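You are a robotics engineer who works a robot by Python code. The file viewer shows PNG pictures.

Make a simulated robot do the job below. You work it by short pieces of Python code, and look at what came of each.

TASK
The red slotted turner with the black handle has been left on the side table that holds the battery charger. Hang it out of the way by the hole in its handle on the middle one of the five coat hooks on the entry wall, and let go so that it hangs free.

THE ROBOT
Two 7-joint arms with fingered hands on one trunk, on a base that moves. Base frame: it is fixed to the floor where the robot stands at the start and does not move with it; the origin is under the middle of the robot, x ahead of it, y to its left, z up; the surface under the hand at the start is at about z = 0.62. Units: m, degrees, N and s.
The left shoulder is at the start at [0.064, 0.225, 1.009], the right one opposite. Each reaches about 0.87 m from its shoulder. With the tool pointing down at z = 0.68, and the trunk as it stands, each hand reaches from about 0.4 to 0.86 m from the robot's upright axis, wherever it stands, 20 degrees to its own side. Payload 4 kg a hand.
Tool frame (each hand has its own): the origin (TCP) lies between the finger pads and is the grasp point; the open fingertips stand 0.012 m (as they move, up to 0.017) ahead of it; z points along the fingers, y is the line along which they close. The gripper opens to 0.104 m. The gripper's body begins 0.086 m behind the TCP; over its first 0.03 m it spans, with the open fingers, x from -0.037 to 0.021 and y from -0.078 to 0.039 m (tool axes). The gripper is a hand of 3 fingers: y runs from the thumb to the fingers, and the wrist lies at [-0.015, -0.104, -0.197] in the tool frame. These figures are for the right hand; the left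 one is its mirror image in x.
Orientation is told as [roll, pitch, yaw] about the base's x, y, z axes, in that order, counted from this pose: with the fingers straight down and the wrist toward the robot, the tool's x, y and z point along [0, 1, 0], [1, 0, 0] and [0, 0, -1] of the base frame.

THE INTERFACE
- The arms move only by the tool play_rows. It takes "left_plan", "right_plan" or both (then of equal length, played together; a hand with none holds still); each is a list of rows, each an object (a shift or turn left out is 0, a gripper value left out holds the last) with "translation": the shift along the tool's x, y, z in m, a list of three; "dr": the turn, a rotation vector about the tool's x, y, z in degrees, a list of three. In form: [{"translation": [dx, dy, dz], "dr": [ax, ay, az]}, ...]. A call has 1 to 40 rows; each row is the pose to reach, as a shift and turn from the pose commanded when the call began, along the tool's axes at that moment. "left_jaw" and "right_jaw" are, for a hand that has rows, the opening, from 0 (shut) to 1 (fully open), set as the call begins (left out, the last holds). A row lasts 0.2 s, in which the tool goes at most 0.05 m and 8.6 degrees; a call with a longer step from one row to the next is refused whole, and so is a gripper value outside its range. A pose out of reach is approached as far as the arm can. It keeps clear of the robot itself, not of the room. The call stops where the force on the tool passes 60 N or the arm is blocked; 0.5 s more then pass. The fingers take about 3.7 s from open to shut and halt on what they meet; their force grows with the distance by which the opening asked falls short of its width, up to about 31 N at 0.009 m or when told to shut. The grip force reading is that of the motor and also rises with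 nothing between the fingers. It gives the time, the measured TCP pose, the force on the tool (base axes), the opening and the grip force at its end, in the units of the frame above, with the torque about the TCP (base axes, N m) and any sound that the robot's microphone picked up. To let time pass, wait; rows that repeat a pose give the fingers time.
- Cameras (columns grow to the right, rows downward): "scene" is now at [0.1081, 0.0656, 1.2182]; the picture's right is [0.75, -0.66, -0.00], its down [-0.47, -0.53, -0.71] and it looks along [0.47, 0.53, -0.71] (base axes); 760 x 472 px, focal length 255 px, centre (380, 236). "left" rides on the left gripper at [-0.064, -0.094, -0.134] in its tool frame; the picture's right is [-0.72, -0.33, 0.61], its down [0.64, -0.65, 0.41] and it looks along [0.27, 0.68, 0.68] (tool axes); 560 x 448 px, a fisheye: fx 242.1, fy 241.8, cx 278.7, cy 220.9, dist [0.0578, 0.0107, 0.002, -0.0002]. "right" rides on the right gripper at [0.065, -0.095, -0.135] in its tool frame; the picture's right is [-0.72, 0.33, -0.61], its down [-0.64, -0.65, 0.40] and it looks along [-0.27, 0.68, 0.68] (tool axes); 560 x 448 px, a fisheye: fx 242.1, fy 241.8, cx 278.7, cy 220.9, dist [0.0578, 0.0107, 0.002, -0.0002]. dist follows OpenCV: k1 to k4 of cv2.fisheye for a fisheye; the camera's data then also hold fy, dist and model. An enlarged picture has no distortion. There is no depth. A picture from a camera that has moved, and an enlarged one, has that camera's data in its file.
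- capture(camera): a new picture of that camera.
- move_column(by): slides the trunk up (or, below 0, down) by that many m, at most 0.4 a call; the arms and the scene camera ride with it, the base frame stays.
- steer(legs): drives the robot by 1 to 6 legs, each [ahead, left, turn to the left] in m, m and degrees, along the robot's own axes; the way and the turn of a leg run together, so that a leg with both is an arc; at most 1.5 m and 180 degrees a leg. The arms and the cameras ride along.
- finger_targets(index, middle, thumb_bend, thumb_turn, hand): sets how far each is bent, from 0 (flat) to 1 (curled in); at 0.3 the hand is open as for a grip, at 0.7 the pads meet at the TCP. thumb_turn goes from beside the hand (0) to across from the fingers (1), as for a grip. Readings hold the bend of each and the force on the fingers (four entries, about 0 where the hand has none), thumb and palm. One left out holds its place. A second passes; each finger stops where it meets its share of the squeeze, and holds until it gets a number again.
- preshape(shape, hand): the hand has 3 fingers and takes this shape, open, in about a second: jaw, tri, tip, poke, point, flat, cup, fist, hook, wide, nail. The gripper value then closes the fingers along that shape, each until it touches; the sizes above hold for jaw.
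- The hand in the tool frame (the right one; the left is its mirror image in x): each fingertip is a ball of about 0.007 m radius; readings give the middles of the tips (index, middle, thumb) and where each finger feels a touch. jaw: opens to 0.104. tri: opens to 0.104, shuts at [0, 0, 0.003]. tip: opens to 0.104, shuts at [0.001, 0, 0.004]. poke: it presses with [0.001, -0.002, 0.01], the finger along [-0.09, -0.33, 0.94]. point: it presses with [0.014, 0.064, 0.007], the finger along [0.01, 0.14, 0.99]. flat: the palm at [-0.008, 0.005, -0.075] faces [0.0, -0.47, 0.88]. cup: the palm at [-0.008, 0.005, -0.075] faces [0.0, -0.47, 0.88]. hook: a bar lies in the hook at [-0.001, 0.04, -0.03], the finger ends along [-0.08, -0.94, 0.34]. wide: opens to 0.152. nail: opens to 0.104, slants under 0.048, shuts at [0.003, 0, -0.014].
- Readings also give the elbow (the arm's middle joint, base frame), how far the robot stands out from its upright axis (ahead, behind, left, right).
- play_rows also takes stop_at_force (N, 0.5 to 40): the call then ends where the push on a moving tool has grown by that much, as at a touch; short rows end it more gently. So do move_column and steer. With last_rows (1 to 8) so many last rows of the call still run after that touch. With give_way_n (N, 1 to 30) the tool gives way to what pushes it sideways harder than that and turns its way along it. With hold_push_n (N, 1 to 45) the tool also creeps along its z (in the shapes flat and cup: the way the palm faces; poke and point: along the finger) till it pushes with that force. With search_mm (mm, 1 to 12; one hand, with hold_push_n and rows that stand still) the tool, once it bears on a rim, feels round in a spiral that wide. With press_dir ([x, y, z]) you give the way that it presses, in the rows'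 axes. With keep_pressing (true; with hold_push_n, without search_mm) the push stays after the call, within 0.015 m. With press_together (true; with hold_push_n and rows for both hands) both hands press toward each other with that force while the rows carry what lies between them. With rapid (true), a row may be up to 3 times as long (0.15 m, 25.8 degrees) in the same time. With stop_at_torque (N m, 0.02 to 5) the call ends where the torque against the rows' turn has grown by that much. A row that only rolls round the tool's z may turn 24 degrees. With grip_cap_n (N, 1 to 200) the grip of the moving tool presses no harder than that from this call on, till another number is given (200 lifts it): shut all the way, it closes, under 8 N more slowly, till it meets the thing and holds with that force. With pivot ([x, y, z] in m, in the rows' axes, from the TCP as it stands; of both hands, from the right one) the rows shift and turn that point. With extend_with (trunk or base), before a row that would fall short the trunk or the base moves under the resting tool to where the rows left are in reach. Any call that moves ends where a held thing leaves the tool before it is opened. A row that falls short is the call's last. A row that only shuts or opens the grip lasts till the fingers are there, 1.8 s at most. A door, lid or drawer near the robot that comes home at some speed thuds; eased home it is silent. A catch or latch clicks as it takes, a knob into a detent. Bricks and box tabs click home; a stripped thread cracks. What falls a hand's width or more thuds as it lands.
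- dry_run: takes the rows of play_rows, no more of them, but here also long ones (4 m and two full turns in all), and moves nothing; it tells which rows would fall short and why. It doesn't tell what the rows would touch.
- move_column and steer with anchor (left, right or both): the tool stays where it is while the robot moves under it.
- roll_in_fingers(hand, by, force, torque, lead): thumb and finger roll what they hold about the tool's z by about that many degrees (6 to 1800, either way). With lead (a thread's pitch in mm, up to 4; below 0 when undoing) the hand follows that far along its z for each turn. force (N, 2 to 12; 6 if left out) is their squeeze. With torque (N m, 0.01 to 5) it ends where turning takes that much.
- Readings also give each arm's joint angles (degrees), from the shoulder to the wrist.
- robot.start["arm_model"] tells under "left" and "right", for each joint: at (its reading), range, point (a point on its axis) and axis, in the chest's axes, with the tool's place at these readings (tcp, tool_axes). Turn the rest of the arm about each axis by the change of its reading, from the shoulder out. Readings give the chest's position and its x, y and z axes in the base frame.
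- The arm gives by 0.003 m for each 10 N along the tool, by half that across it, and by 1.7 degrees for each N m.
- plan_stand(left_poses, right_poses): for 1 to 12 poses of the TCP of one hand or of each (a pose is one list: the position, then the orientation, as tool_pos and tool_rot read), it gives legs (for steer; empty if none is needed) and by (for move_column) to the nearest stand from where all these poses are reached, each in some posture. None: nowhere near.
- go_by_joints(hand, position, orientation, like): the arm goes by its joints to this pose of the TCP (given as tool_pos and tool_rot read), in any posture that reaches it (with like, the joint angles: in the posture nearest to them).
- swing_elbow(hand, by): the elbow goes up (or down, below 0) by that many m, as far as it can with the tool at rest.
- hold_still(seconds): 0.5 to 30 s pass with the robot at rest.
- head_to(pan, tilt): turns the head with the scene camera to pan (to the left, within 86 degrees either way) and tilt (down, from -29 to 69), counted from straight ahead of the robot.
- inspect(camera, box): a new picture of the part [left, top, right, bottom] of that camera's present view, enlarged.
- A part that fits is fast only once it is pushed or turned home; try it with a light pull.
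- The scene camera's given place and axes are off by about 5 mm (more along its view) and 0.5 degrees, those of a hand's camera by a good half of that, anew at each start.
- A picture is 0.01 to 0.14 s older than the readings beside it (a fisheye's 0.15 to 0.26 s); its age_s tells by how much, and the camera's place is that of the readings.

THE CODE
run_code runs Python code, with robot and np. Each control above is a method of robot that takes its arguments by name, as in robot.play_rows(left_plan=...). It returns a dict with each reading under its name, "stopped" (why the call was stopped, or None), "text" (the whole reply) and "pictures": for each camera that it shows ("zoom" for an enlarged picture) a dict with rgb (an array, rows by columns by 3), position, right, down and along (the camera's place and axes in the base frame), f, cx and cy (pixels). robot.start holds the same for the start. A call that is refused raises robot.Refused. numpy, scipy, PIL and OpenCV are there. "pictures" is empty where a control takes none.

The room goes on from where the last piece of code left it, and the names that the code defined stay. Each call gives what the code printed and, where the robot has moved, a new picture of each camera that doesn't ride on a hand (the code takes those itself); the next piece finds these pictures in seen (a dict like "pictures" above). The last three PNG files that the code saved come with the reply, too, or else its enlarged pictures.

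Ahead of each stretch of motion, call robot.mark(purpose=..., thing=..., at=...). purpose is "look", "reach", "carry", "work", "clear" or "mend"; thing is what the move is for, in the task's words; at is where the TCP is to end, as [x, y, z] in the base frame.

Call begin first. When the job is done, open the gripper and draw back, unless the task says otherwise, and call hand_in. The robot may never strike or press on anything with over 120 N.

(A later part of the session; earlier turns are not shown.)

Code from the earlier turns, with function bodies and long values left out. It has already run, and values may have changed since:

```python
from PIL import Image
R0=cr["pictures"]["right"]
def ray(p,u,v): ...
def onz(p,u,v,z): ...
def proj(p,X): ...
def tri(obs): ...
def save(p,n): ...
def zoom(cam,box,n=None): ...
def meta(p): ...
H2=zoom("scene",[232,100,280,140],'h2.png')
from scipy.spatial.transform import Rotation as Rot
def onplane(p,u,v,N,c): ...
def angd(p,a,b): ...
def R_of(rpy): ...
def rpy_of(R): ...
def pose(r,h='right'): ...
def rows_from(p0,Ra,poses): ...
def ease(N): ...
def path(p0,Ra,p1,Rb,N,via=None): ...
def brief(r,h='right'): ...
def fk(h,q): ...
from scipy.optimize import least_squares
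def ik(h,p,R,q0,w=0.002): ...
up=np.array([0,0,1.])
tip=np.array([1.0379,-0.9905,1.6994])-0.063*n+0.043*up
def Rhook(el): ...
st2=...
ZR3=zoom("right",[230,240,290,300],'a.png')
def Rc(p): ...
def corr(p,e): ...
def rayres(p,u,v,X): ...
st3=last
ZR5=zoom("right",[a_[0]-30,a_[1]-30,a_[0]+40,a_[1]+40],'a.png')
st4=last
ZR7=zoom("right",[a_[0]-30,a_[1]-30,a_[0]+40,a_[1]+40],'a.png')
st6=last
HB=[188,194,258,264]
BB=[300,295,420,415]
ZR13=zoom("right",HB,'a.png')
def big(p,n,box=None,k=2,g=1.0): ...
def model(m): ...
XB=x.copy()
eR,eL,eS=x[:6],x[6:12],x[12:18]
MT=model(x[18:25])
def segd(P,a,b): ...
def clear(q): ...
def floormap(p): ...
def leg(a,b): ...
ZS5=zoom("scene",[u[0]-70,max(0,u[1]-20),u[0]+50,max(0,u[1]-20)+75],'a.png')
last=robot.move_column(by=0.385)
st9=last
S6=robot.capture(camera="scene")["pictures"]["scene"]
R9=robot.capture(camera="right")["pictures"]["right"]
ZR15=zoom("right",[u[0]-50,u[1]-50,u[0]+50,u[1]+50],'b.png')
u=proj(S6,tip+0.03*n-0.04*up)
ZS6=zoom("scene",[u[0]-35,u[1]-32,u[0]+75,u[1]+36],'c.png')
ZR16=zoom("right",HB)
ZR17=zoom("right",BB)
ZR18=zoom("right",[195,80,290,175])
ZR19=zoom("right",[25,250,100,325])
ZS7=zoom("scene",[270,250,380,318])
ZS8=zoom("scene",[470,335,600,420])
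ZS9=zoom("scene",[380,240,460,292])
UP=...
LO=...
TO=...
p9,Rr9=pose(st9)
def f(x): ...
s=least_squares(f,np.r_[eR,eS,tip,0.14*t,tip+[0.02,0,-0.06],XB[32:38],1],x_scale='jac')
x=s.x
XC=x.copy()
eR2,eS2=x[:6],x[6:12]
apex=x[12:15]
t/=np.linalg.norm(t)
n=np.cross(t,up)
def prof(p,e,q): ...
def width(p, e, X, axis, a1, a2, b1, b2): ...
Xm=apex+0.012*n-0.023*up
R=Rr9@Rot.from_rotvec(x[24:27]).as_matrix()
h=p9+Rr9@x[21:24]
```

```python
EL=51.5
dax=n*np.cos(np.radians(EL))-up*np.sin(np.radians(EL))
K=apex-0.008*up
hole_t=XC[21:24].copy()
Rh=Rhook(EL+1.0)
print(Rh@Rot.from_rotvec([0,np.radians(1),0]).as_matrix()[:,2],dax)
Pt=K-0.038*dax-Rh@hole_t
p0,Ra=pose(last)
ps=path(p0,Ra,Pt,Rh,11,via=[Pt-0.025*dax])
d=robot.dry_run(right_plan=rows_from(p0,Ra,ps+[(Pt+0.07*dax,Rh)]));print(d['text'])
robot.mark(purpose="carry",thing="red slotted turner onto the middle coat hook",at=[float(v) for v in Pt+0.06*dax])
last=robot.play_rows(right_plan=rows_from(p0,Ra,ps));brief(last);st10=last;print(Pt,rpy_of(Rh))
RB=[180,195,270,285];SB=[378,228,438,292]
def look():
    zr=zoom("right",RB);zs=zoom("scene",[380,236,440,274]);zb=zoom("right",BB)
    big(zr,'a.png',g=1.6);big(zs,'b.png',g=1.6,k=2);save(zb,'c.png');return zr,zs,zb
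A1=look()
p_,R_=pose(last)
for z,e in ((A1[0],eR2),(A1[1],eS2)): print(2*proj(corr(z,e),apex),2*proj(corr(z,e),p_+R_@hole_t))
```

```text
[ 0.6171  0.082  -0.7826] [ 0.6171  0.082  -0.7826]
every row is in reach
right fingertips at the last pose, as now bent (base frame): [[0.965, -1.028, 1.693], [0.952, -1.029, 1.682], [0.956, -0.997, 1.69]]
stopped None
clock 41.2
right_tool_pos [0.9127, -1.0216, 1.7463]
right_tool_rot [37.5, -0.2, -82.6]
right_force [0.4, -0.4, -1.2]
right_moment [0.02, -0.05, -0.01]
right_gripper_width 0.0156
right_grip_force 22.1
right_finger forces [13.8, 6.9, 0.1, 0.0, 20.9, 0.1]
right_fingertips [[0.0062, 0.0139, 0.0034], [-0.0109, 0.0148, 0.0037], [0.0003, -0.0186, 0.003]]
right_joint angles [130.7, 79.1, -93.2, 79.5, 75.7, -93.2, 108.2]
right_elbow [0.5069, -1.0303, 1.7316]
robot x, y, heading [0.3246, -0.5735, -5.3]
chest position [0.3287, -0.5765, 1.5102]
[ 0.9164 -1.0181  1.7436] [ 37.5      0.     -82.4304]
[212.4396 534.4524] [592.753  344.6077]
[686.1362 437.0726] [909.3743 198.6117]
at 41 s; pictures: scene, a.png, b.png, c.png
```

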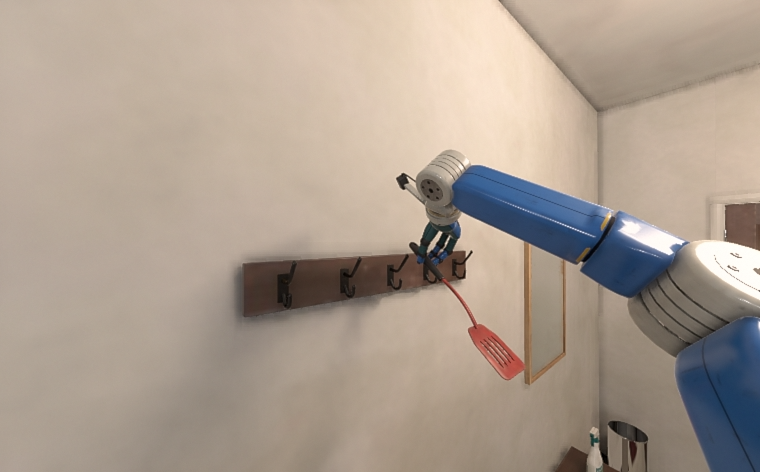

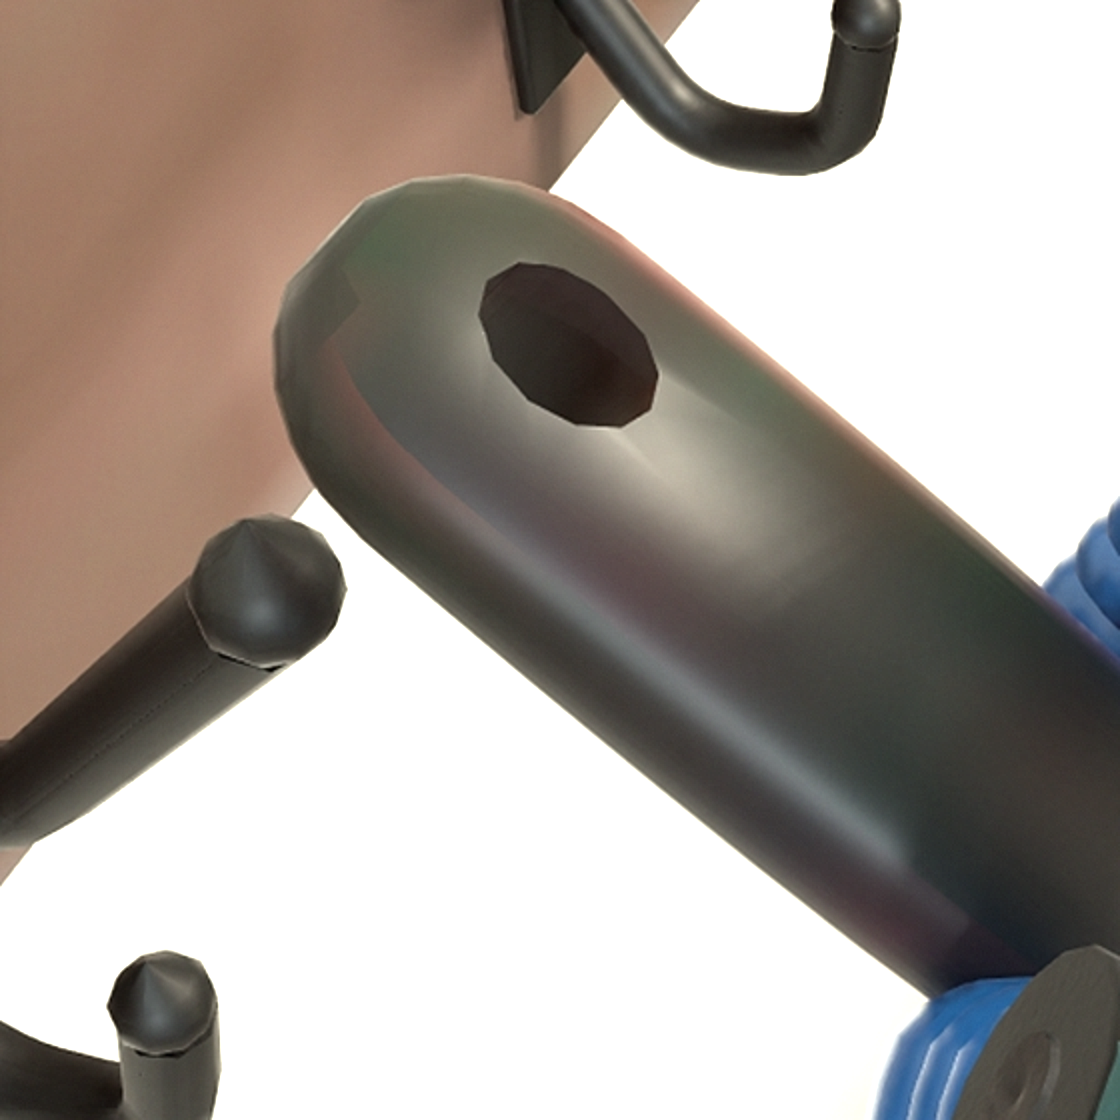

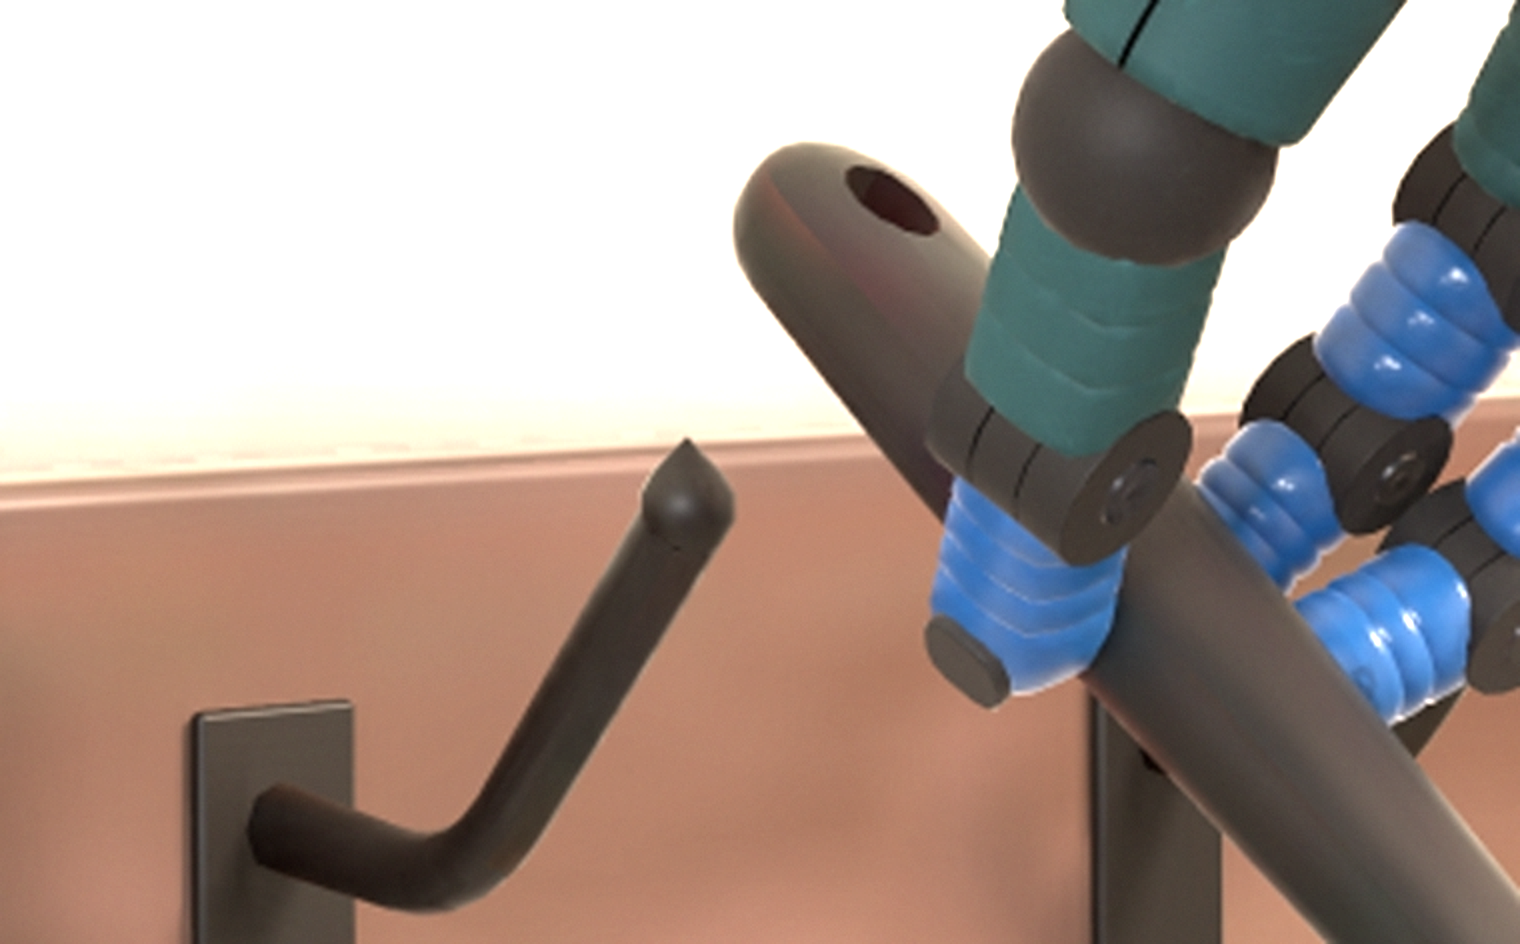

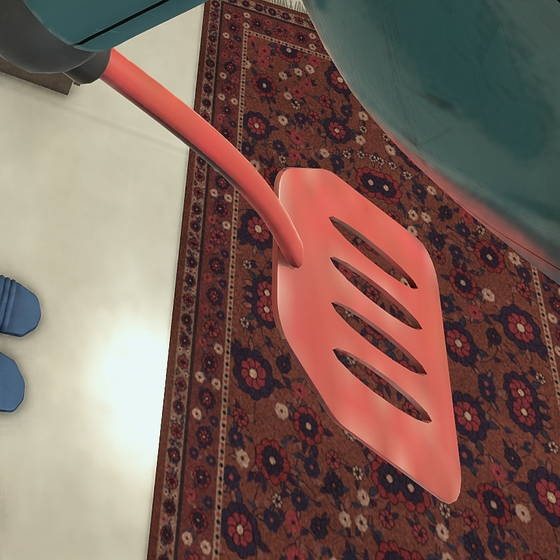

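```python
def tcp_from_cam(p):
    M=Rc(p);R=M@CT_R.T;return np.array(p['position'])-R@CT_p,R
pA,RA=pose(robot.start);CT_R=RA.T@Rc(R0);CT_p=RA.T@(R0['position']-pA);print(CT_p)
for z,st in ((ZR15,st9),(ZR16,st9),(A1[0],st10),(ZR13,st6),(ZR5,st3),(ZR3,st2),(ZR7,st4)):
    p_,R_=tcp_from_cam(z);print(p_,rpy_of(R_),st['right_tool_pos'],st['right_tool_rot'])
A1b=look();print(A1b[0]['position'],A1[0]['position'],A1b[1]['position'],A1[1]['position'],ZS9['position'],ZS6['position'])
def rel(A,ar,as_,hr,hs):
    a_,e1=tri([(corr(A[0],eR2),*np.array(ar)/2),(corr(A[1],eS2),*np.array(as_)/2)])
    h_,e2=tri([(corr(A[0],eR2),*np.array(hr)/2),(corr(A[1],eS2),*np.array(hs)/2)])
    p_,R_=tcp_from_cam(A[0])
    print('apex',a_,e1,'hole',h_,e2,'in tool',R_.T@(h_-p_))
    v=Rhook(EL).T@(a_-0.008*up-h_);print('K - hole in prong frame mm',v*1000);return a_,h_,v
r1=rel(A1,(248,520),(687,437),(568.5,345.5),(892,200))
```

```text
[ 0.0639 -0.0966 -0.1348]
[ 0.8408 -0.9813  1.7422] [ 34.7534   0.5046 -79.5461] [0.8389, -0.9802, 1.7401] [34.7, 0.6, -79.5]
[ 0.8408 -0.9813  1.7422] [ 34.7534   0.5046 -79.5461] [0.8389, -0.9802, 1.7401] [34.7, 0.6, -79.5]
[ 0.9159 -1.0224  1.7478] [ 37.6531  -0.2833 -82.6743] [0.9127, -1.0216, 1.7463] [37.5, -0.2, -82.6]
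[0.4555 0.3021 0.7592] [ 0.2678 -0.1795  6.5485] [0.4537, 0.3019, 0.7595] [0.1, 0.0, 6.5]
[0.4706 0.3035 0.6513] [0.1301 0.1309 6.2742] [0.4681, 0.3023, 0.6528] [0.0, 0.2, 6.1]
[0.4287 0.3538 0.6901] [ 0.0891 -0.2336 11.1453] [0.4264, 0.352, 0.691] [0.0, -0.1, 11.1]
[0.4712 0.303  0.6326] [ 0.271  -0.1811  6.48  ] [0.4687, 0.3011, 0.6327] [0.1, 0.1, 6.5]
[ 0.872  -0.9299  1.8931] [ 0.872  -0.9299  1.8931] [ 0.4596 -0.6274  1.7958] [ 0.4596 -0.6274  1.7958] [ 0.4597 -0.6273  1.7958] [ 0.4597 -0.6273  1.7958]
apex [ 0.9728 -1.0094  1.7572] [0.0011, 0.0011] hole [ 0.9476 -1.0141  1.7815] [0.0002, 0.0002] in tool [ 0.0462 -0.004  -0.0068]
K - hole in prong frame mm [-0.0073 -1.3103 41.242 ]
at 41 s; pictures: a.png, b.png, c.png
```

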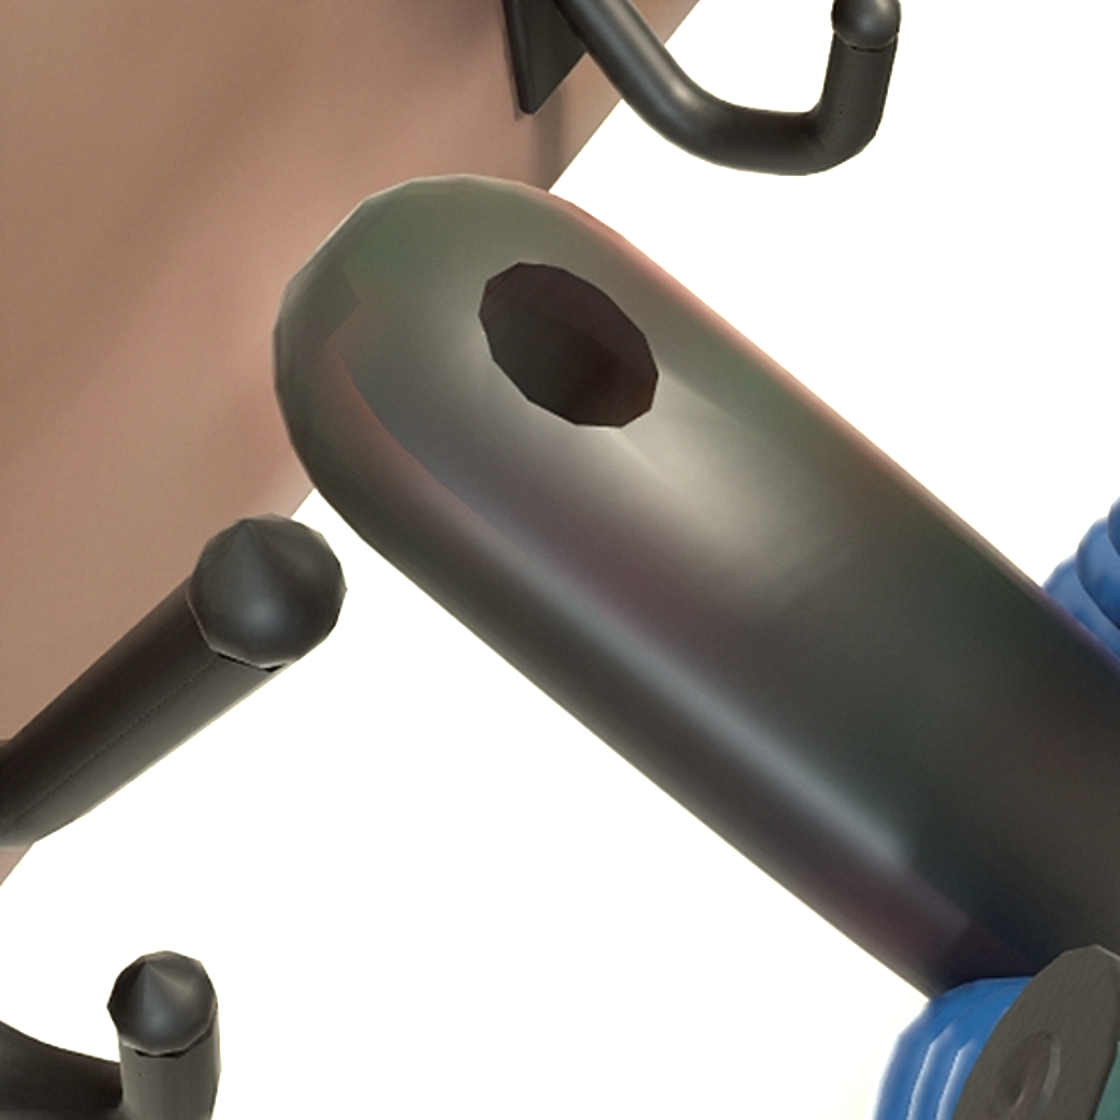

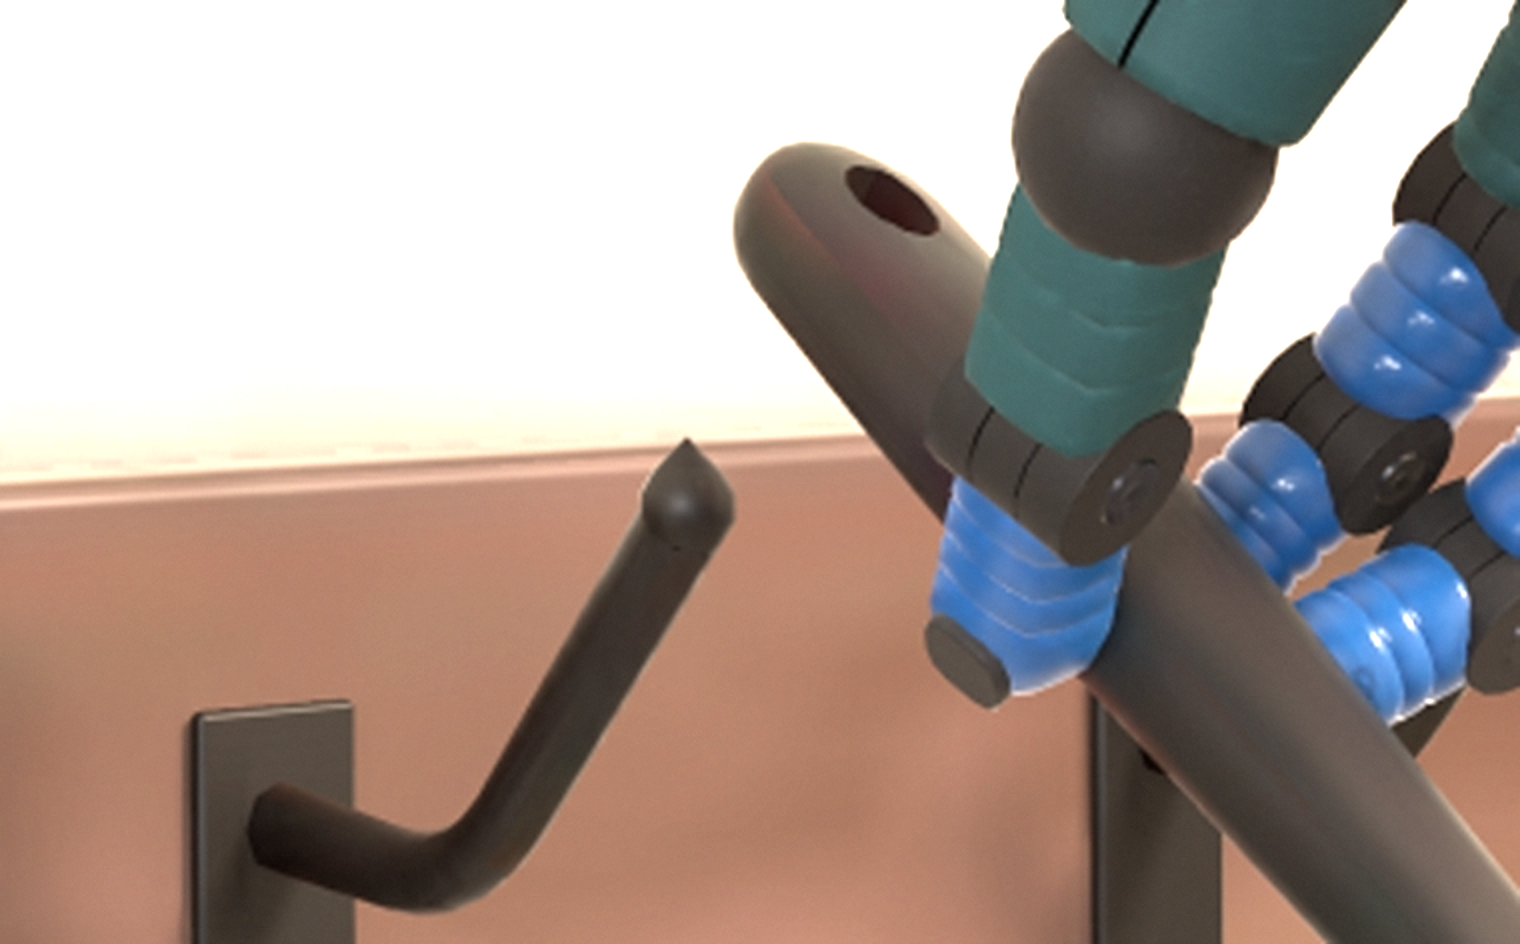

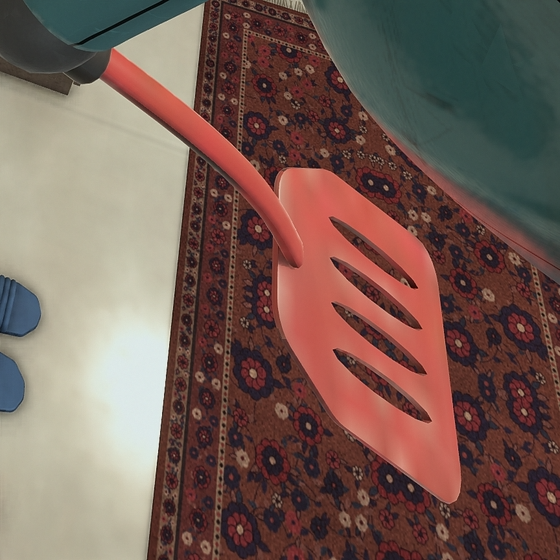

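```python
print(A1[0]['age_s'],A1b[0]['age_s'],A1[1]['age_s'],meta(A1[0]))
last=robot.hold_still(seconds=1.0);brief(last);print(last['right_mean force']);F0=np.array(last['right_mean force'])
A2=look();print(tcp_from_cam(A2[0])[0],A2[1]['position'])
for z,e in ((A2[0],eR2),(A2[1],eS2)): print(2*proj(corr(z,e),apex),2*proj(corr(z,e),XC[18:21]))
```

```text
0.228 0.228 0.047 {'position': array([ 0.872 , -0.9299,  1.8931]), 'right': array([-0.8947, -0.4441,  0.0492]), 'down': array([-0.3427,  0.6115, -0.7131]), 'along': array([ 0.2866, -0.6549, -0.6993]), 'f': 1401.4, 'cx': 610.6, 'cy': 160.2, 'age_s': 0.228, 'rgb': (560, 560, 3)}
stopped None
clock 42.2
right_tool_pos [0.9131, -1.0214, 1.746]
right_tool_rot [37.4, -0.2, -82.7]
right_force [-0.5, -0.9, 0.0]
right_moment [-0.04, -0.07, -0.02]
right_gripper_width 0.0156
right_grip_force 21.6
right_finger forces [13.7, 7.2, 0.1, 0.0, 20.7, 0.1]
right_fingertips [[0.0062, 0.0139, 0.0034], [-0.0109, 0.0148, 0.0037], [0.0003, -0.0186, 0.003]]
right_joint angles [130.7, 79.1, -93.2, 79.5, 75.7, -93.2, 108.2]
right_elbow [0.5069, -1.0303, 1.7316]
robot x, y, heading [0.3245, -0.5735, -5.3]
chest position [0.3289, -0.5765, 1.5102]
[-0.01, -0.19, -0.89]
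[ 0.9163 -1.0221  1.7476] [ 0.4598 -0.6274  1.7958]
[218.9778 530.5667] [126.88   971.7587]
[686.7333 436.3868] [ 531.7883 1039.9491]
at 42 s; pictures: scene, a.png, b.png, c.png
```

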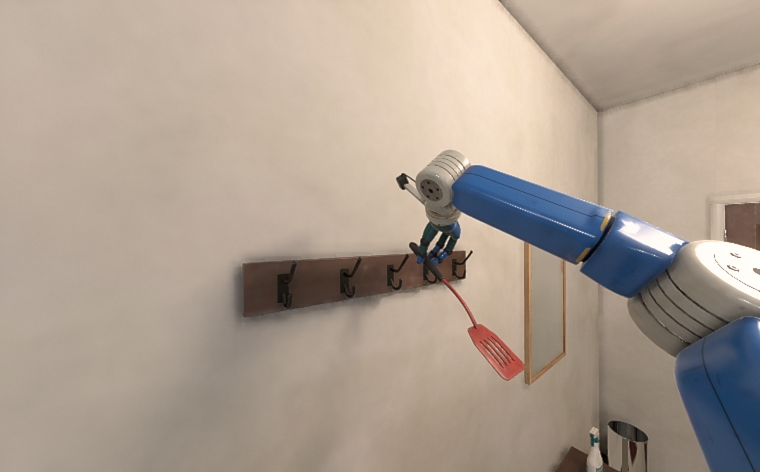

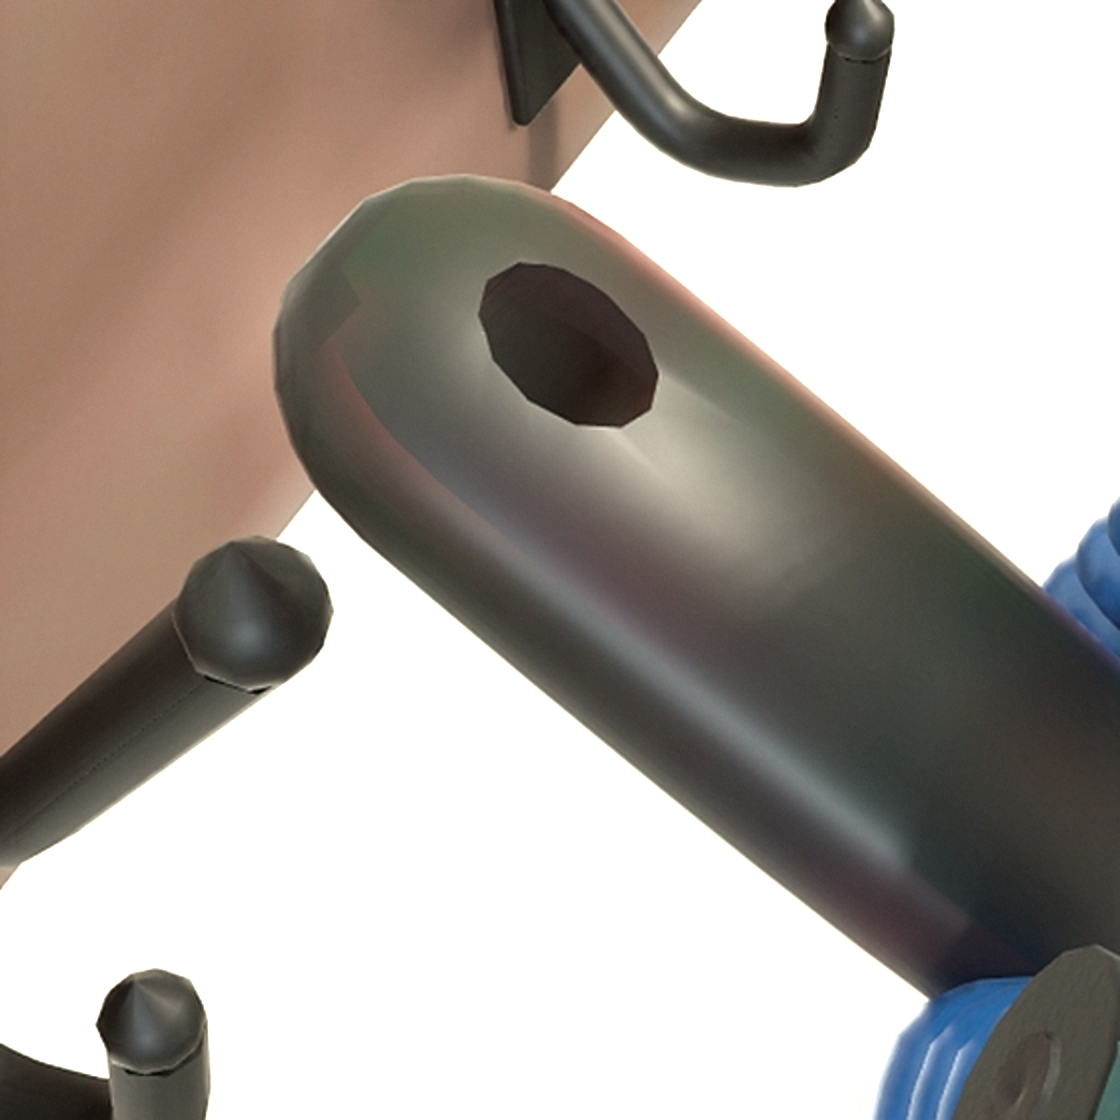

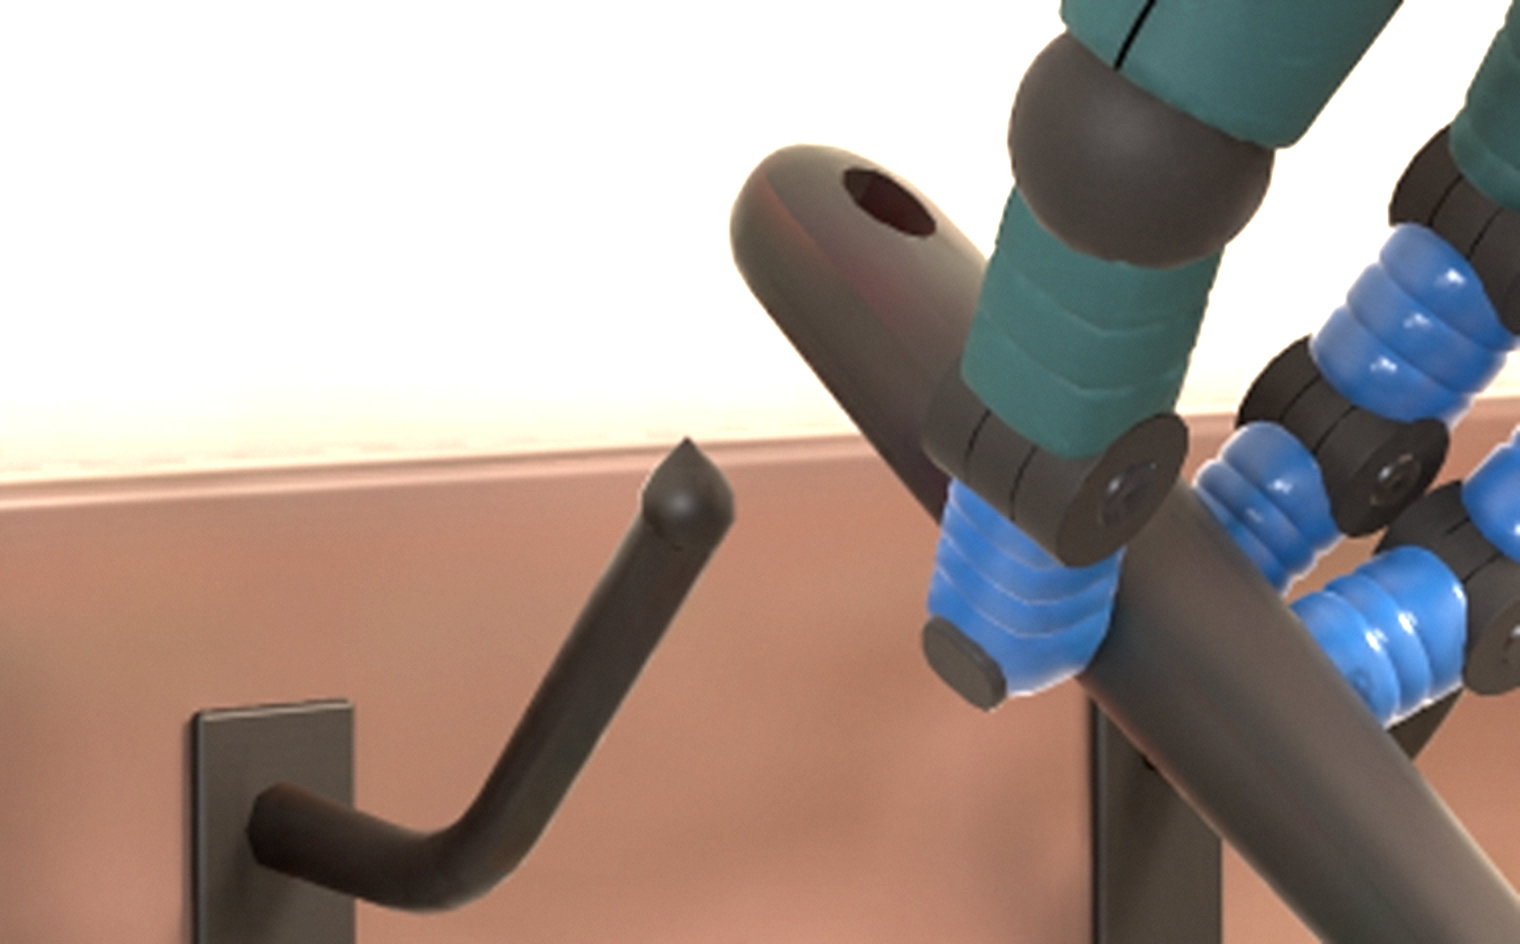

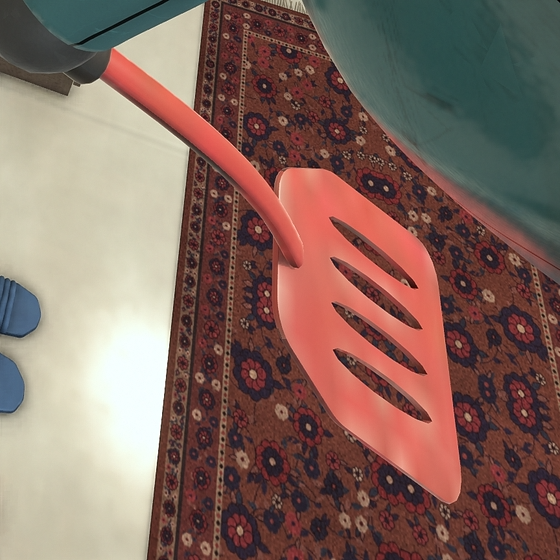

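```python
r2=rel(A2,(233,542),(687,436),(568.5,345.5),(889,202))
a2,h2_,v2=r2
print('knob',tri([(corr(A2[0],eR2),253/2,613/2),(corr(A2[1],eS2),688/2,502/2)])[0]-a2)
# rod axis as the cut of the two mid-planes
def plane(p,a,b):
    N=np.cross(ray(p,*np.array(a)/2)[1],ray(p,*np.array(b)/2)[1]);return N/np.linalg.norm(N)
PR=corr(A2[0],eR2);PS=corr(A2[1],eS2)
N1=plane(PR,(172,603),(0,750))+plane(PR,(270,690),(20,861));N1/=np.linalg.norm(N1)
N2=plane(PS,(640,517),(470,808))+plane(PS,(714,552),(532,846));N2/=np.linalg.norm(N2)
ax=np.cross(N1,N2);ax/=np.linalg.norm(ax);ax*=np.sign(ax@dax);print('axis in prong frame',Rhook(EL).T@ax)
for N in (N1,N2):
    w=np.cross(N,t);print('slope',np.degrees(np.arctan(abs(w[2]/(w@n)))))
Kp=np.linalg.solve(np.array([N1,N2,dax]),[N1@PR['position'],N2@PS['position'],dax@(a2-0.008*up)])
print('rod tip - hole',Rhook(EL).T@(Kp-h2_)*1000)
```

```text
apex [ 0.9721 -1.0077  1.7573] [0.0003, 0.0003] hole [ 0.9479 -1.0139  1.7812] [0.0002, 0.0002] in tool [ 0.0462 -0.004  -0.0068]
K - hole in prong frame mm [-0.5073 -2.8995 40.3575]
knob [-0.0003  0.0002 -0.0065]
axis in prong frame [0.0132 0.0047 0.9999]
slope 50.681035339352654
slope 50.94224519256766
rod tip - hole [-0.3307 -2.8949 40.3575]
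at 42 s; pictures: none, as the robot has not moved
```

```python
RP=Rhook(EL)
def go(v,N,hold=0,**kw):
    v=Rh.T@RP@(np.array(v)/1000)
    rows=[{"translation":[float(c) for c in v*s]} for s in ease(N)]
    return robot.play_rows(right_plan=rows+[rows[-1]]*hold,**kw)
last=go([0.3,-2.9,16.5],4,hold=2);brief(last)
A3=look();print(tcp_from_cam(A3[0])[0],RP.T@(tcp_from_cam(A3[0])[0]-tcp_from_cam(A2[0])[0])*1000)
```

```text
stopped None
clock 43.5
right_tool_pos [0.9227, -1.0158, 1.7352]
right_tool_rot [37.4, -0.3, -82.7]
right_force [0.1, 0.5, -0.7]
right_moment [0.0, -0.07, 0.01]
right_gripper_width 0.0156
right_grip_force 22.1
right_finger forces [13.9, 7.1, 0.0, 0.1, 20.7, 0.0]
right_fingertips [[0.0062, 0.0139, 0.0034], [-0.0109, 0.0148, 0.0037], [0.0003, -0.0186, 0.003]]
right_joint angles [129.1, 78.5, -93.2, 80.2, 75.3, -92.2, 109.9]
right_elbow [0.5137, -1.0296, 1.7305]
robot x, y, heading [0.3246, -0.5735, -5.3]
chest position [0.329, -0.5764, 1.5102]
[ 0.9254 -1.0163  1.7358] [ 0.3747 -4.5755 15.269 ]
at 44 s; pictures: scene, a.png, b.png, c.png
```

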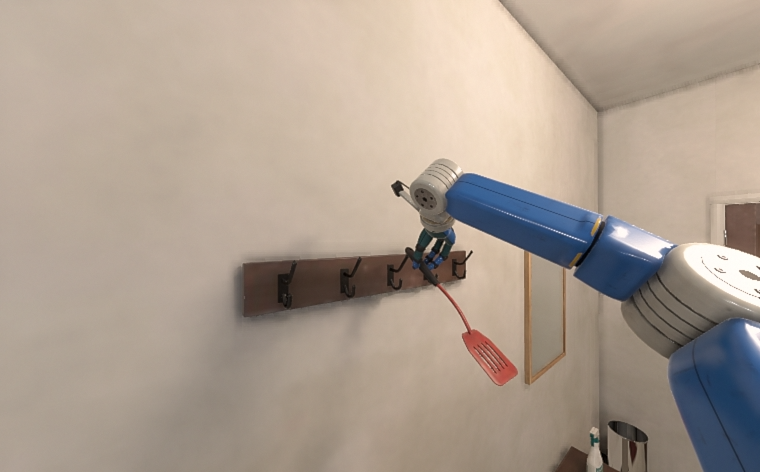

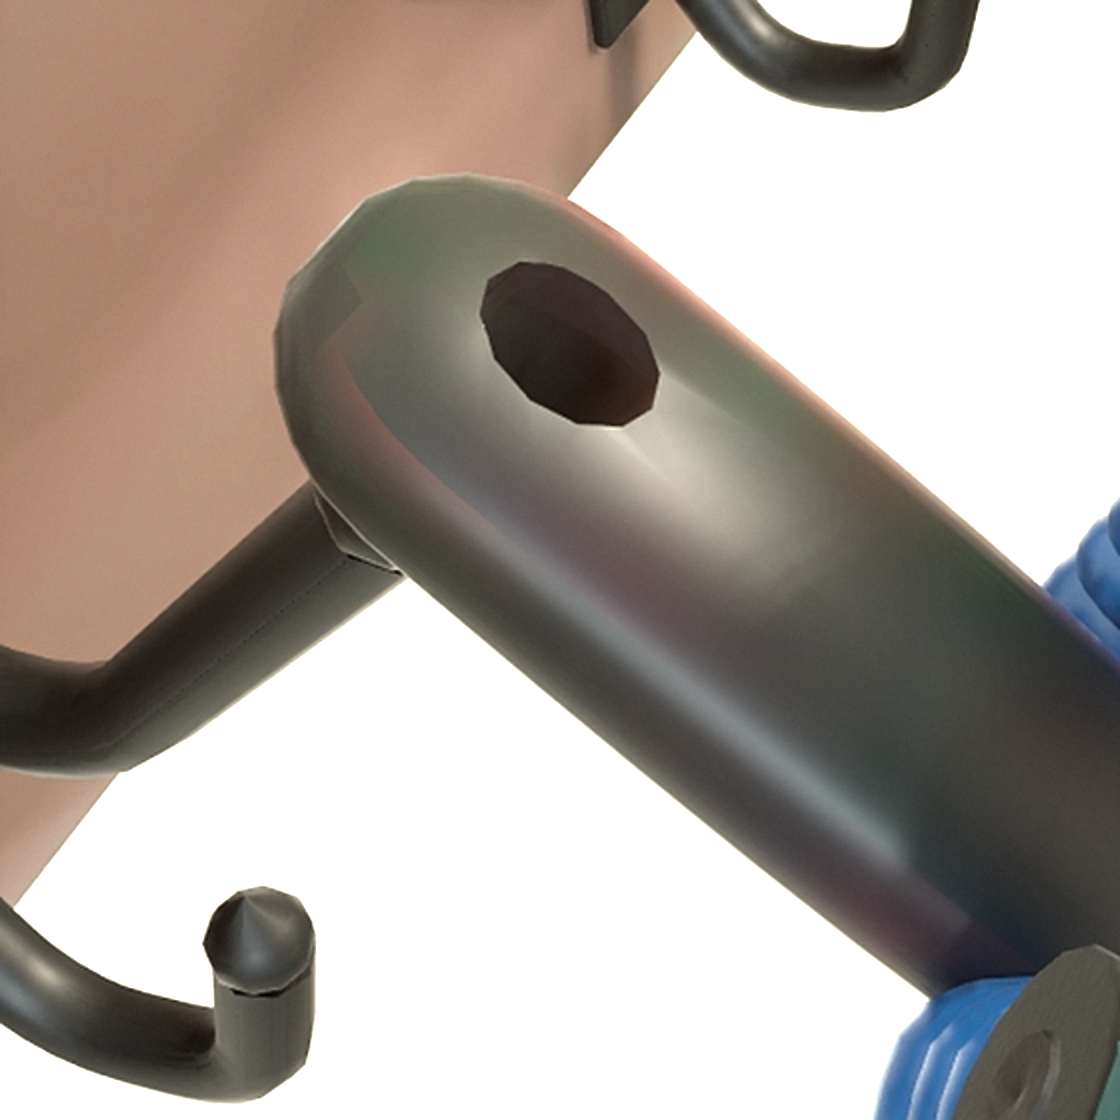

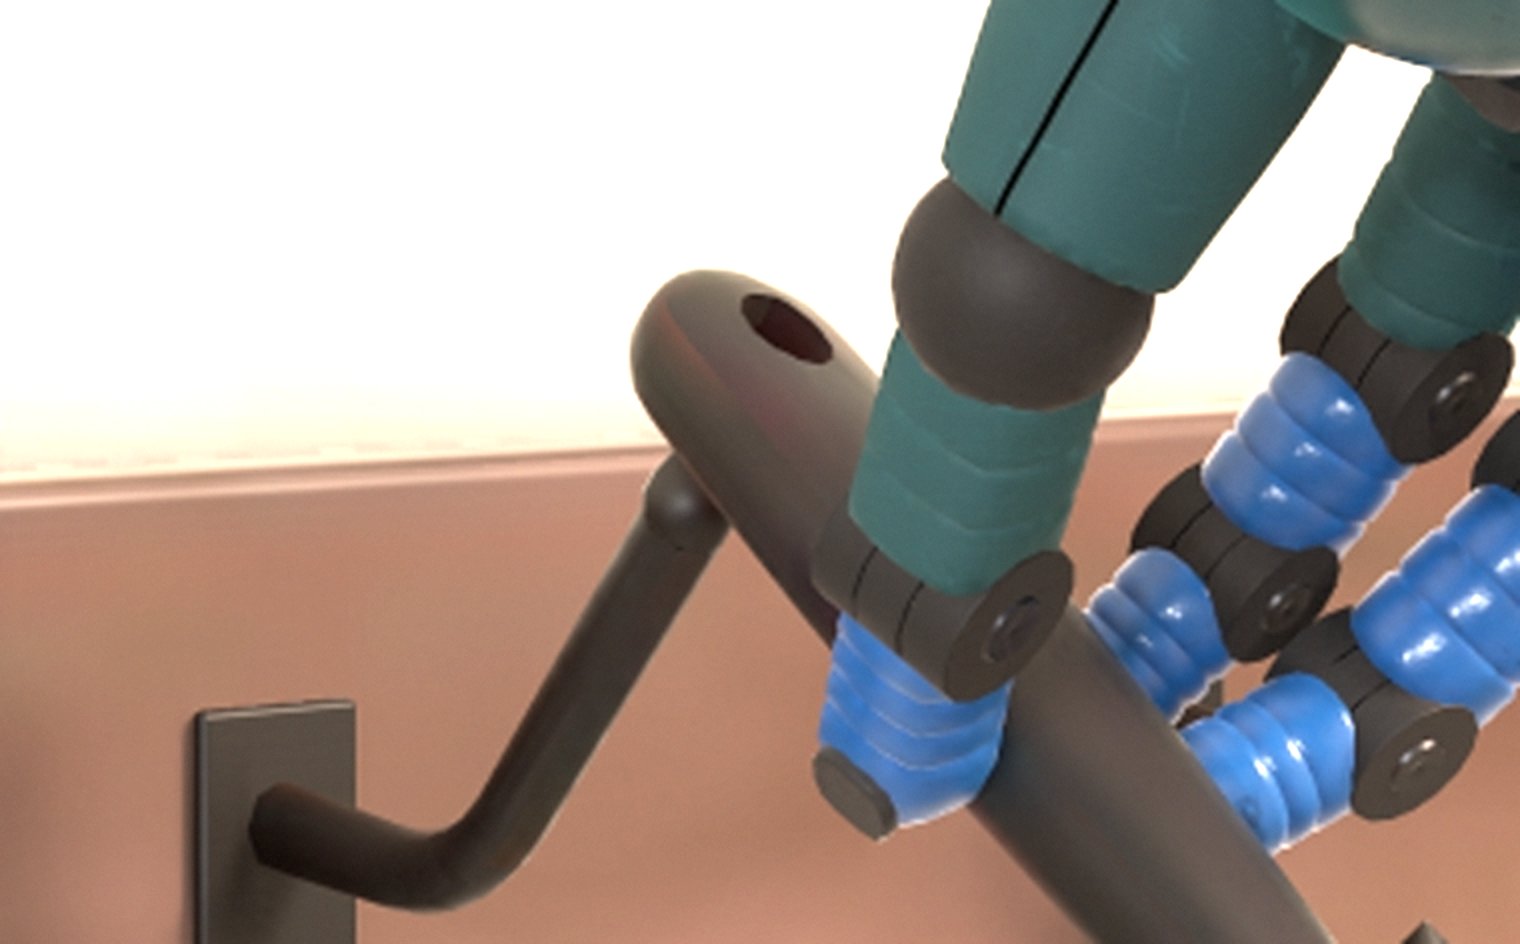

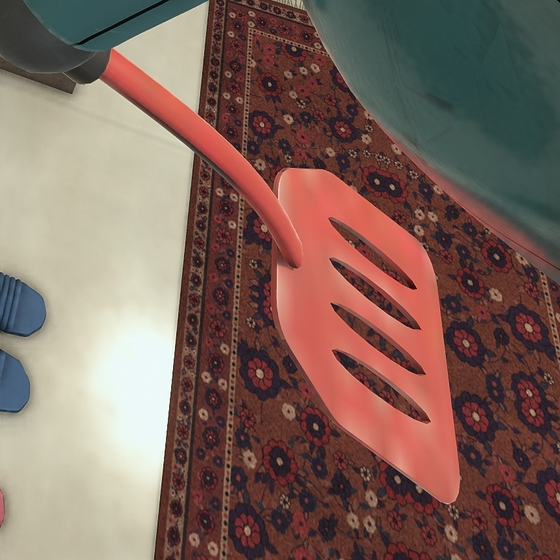

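```python
o_,d_=ray(PR,205/2,676/2);M1=o_+d_*((a2-0.009*up-o_)@d_-0.003)
o_,d_=ray(PR,139/2,977/2);M2=o_+d_*((XC[18:21]+a2-apex-o_)@d_)
def solve_rel(A,marks,hr,hs,ds=(0,0)):
    P=corr(A[0],eR2);dR=Rc(P)@Rc(PR).T
    dep=np.linalg.norm(h2_-PR['position'])
    h0=PR['position']+ray(PR,568.5/2,345.5/2)[1]*dep;off=h2_-h0
    r0=rayres(PS,889/2,202/2,h2_)
    def hole(x):
        Q=dict(P);Q['position']=PR['position']+x[:3];return Q,Q['position']+ray(Q,*np.array(hr)/2)[1]*(dep+x[3])+off
    def f(x):
        Q,h=hole(x)
        return np.concatenate([rayres(Q,*np.array(q)/2,M)/0.00015 for M,q in marks]+[(rayres(PS,*(np.array(hs)-ds)/2,h)-r0)/0.0002,[x[3]/0.0003]])
    s=least_squares(f,np.r_[P['position']-PR['position'],0]);Q,h=hole(s.x)
    print('cost',s.cost,'rod tip - hole',RP.T@(Kp-h)*1000,'by readings',RP.T@(Kp-hole(np.r_[P['position']-PR['position'],0])[1])*1000);return RP.T@(Kp-h)*1000
v3=solve_rel(A3,[(M1,(347,555)),(M2,(249,893))],(570.5,344),(787,328),ds=np.array([2,0]))
```

```text
cost 0.98185200152799 rod tip - hole [-0.729   0.4849 24.0732] by readings [-0.6794  1.5734 25.1611]
at 44 s; pictures: none, as the robot has not moved
```

```python
def gol(pts,hold=0,**kw):
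    rows=[{"translation":[float(c) for c in Rh.T@RP@(np.array(v)/1000)]} for v in pts]
    return robot.play_rows(right_plan=rows+[rows[-1]]*hold,**kw)
pts=[(-0.1,0.4,2),(-0.2,0.7,4)]+[(-0.2,0.7,z) for z in (6,8,10,12,14,16)]
last=gol(pts,hold=2,stop_at_force=2.5);brief(last);print(last.get('right_mean force'),last.get('sound'))
A4=look();print(RP.T@(tcp_from_cam(A4[0])[0]-tcp_from_cam(A2[0])[0])*1000)
```

```text
stopped None
clock 45.7
right_tool_pos [0.9336, -1.0169, 1.7222]
right_tool_rot [37.4, -0.3, -82.7]
right_force [0.6, 0.3, -0.4]
right_moment [-0.01, -0.03, -0.04]
right_gripper_width 0.0151
right_grip_force 22.2
right_finger forces [13.1, 7.2, 0.0, 0.0, 20.4, 0.0]
right_fingertips [[0.0049, 0.0139, 0.0038], [-0.0109, 0.0148, 0.0037], [-0.0009, -0.0182, 0.0027]]
right_joint angles [128.7, 78.1, -95.3, 80.5, 75.6, -89.9, 111.1]
right_elbow [0.5122, -1.033, 1.7303]
robot x, y, heading [0.3246, -0.5735, -5.3]
chest position [0.3289, -0.5763, 1.5104]
[-0.06, -0.2, -0.71] None
[-0.2975 -1.969  32.4472]
at 46 s; pictures: scene, a.png, b.png, c.png
```

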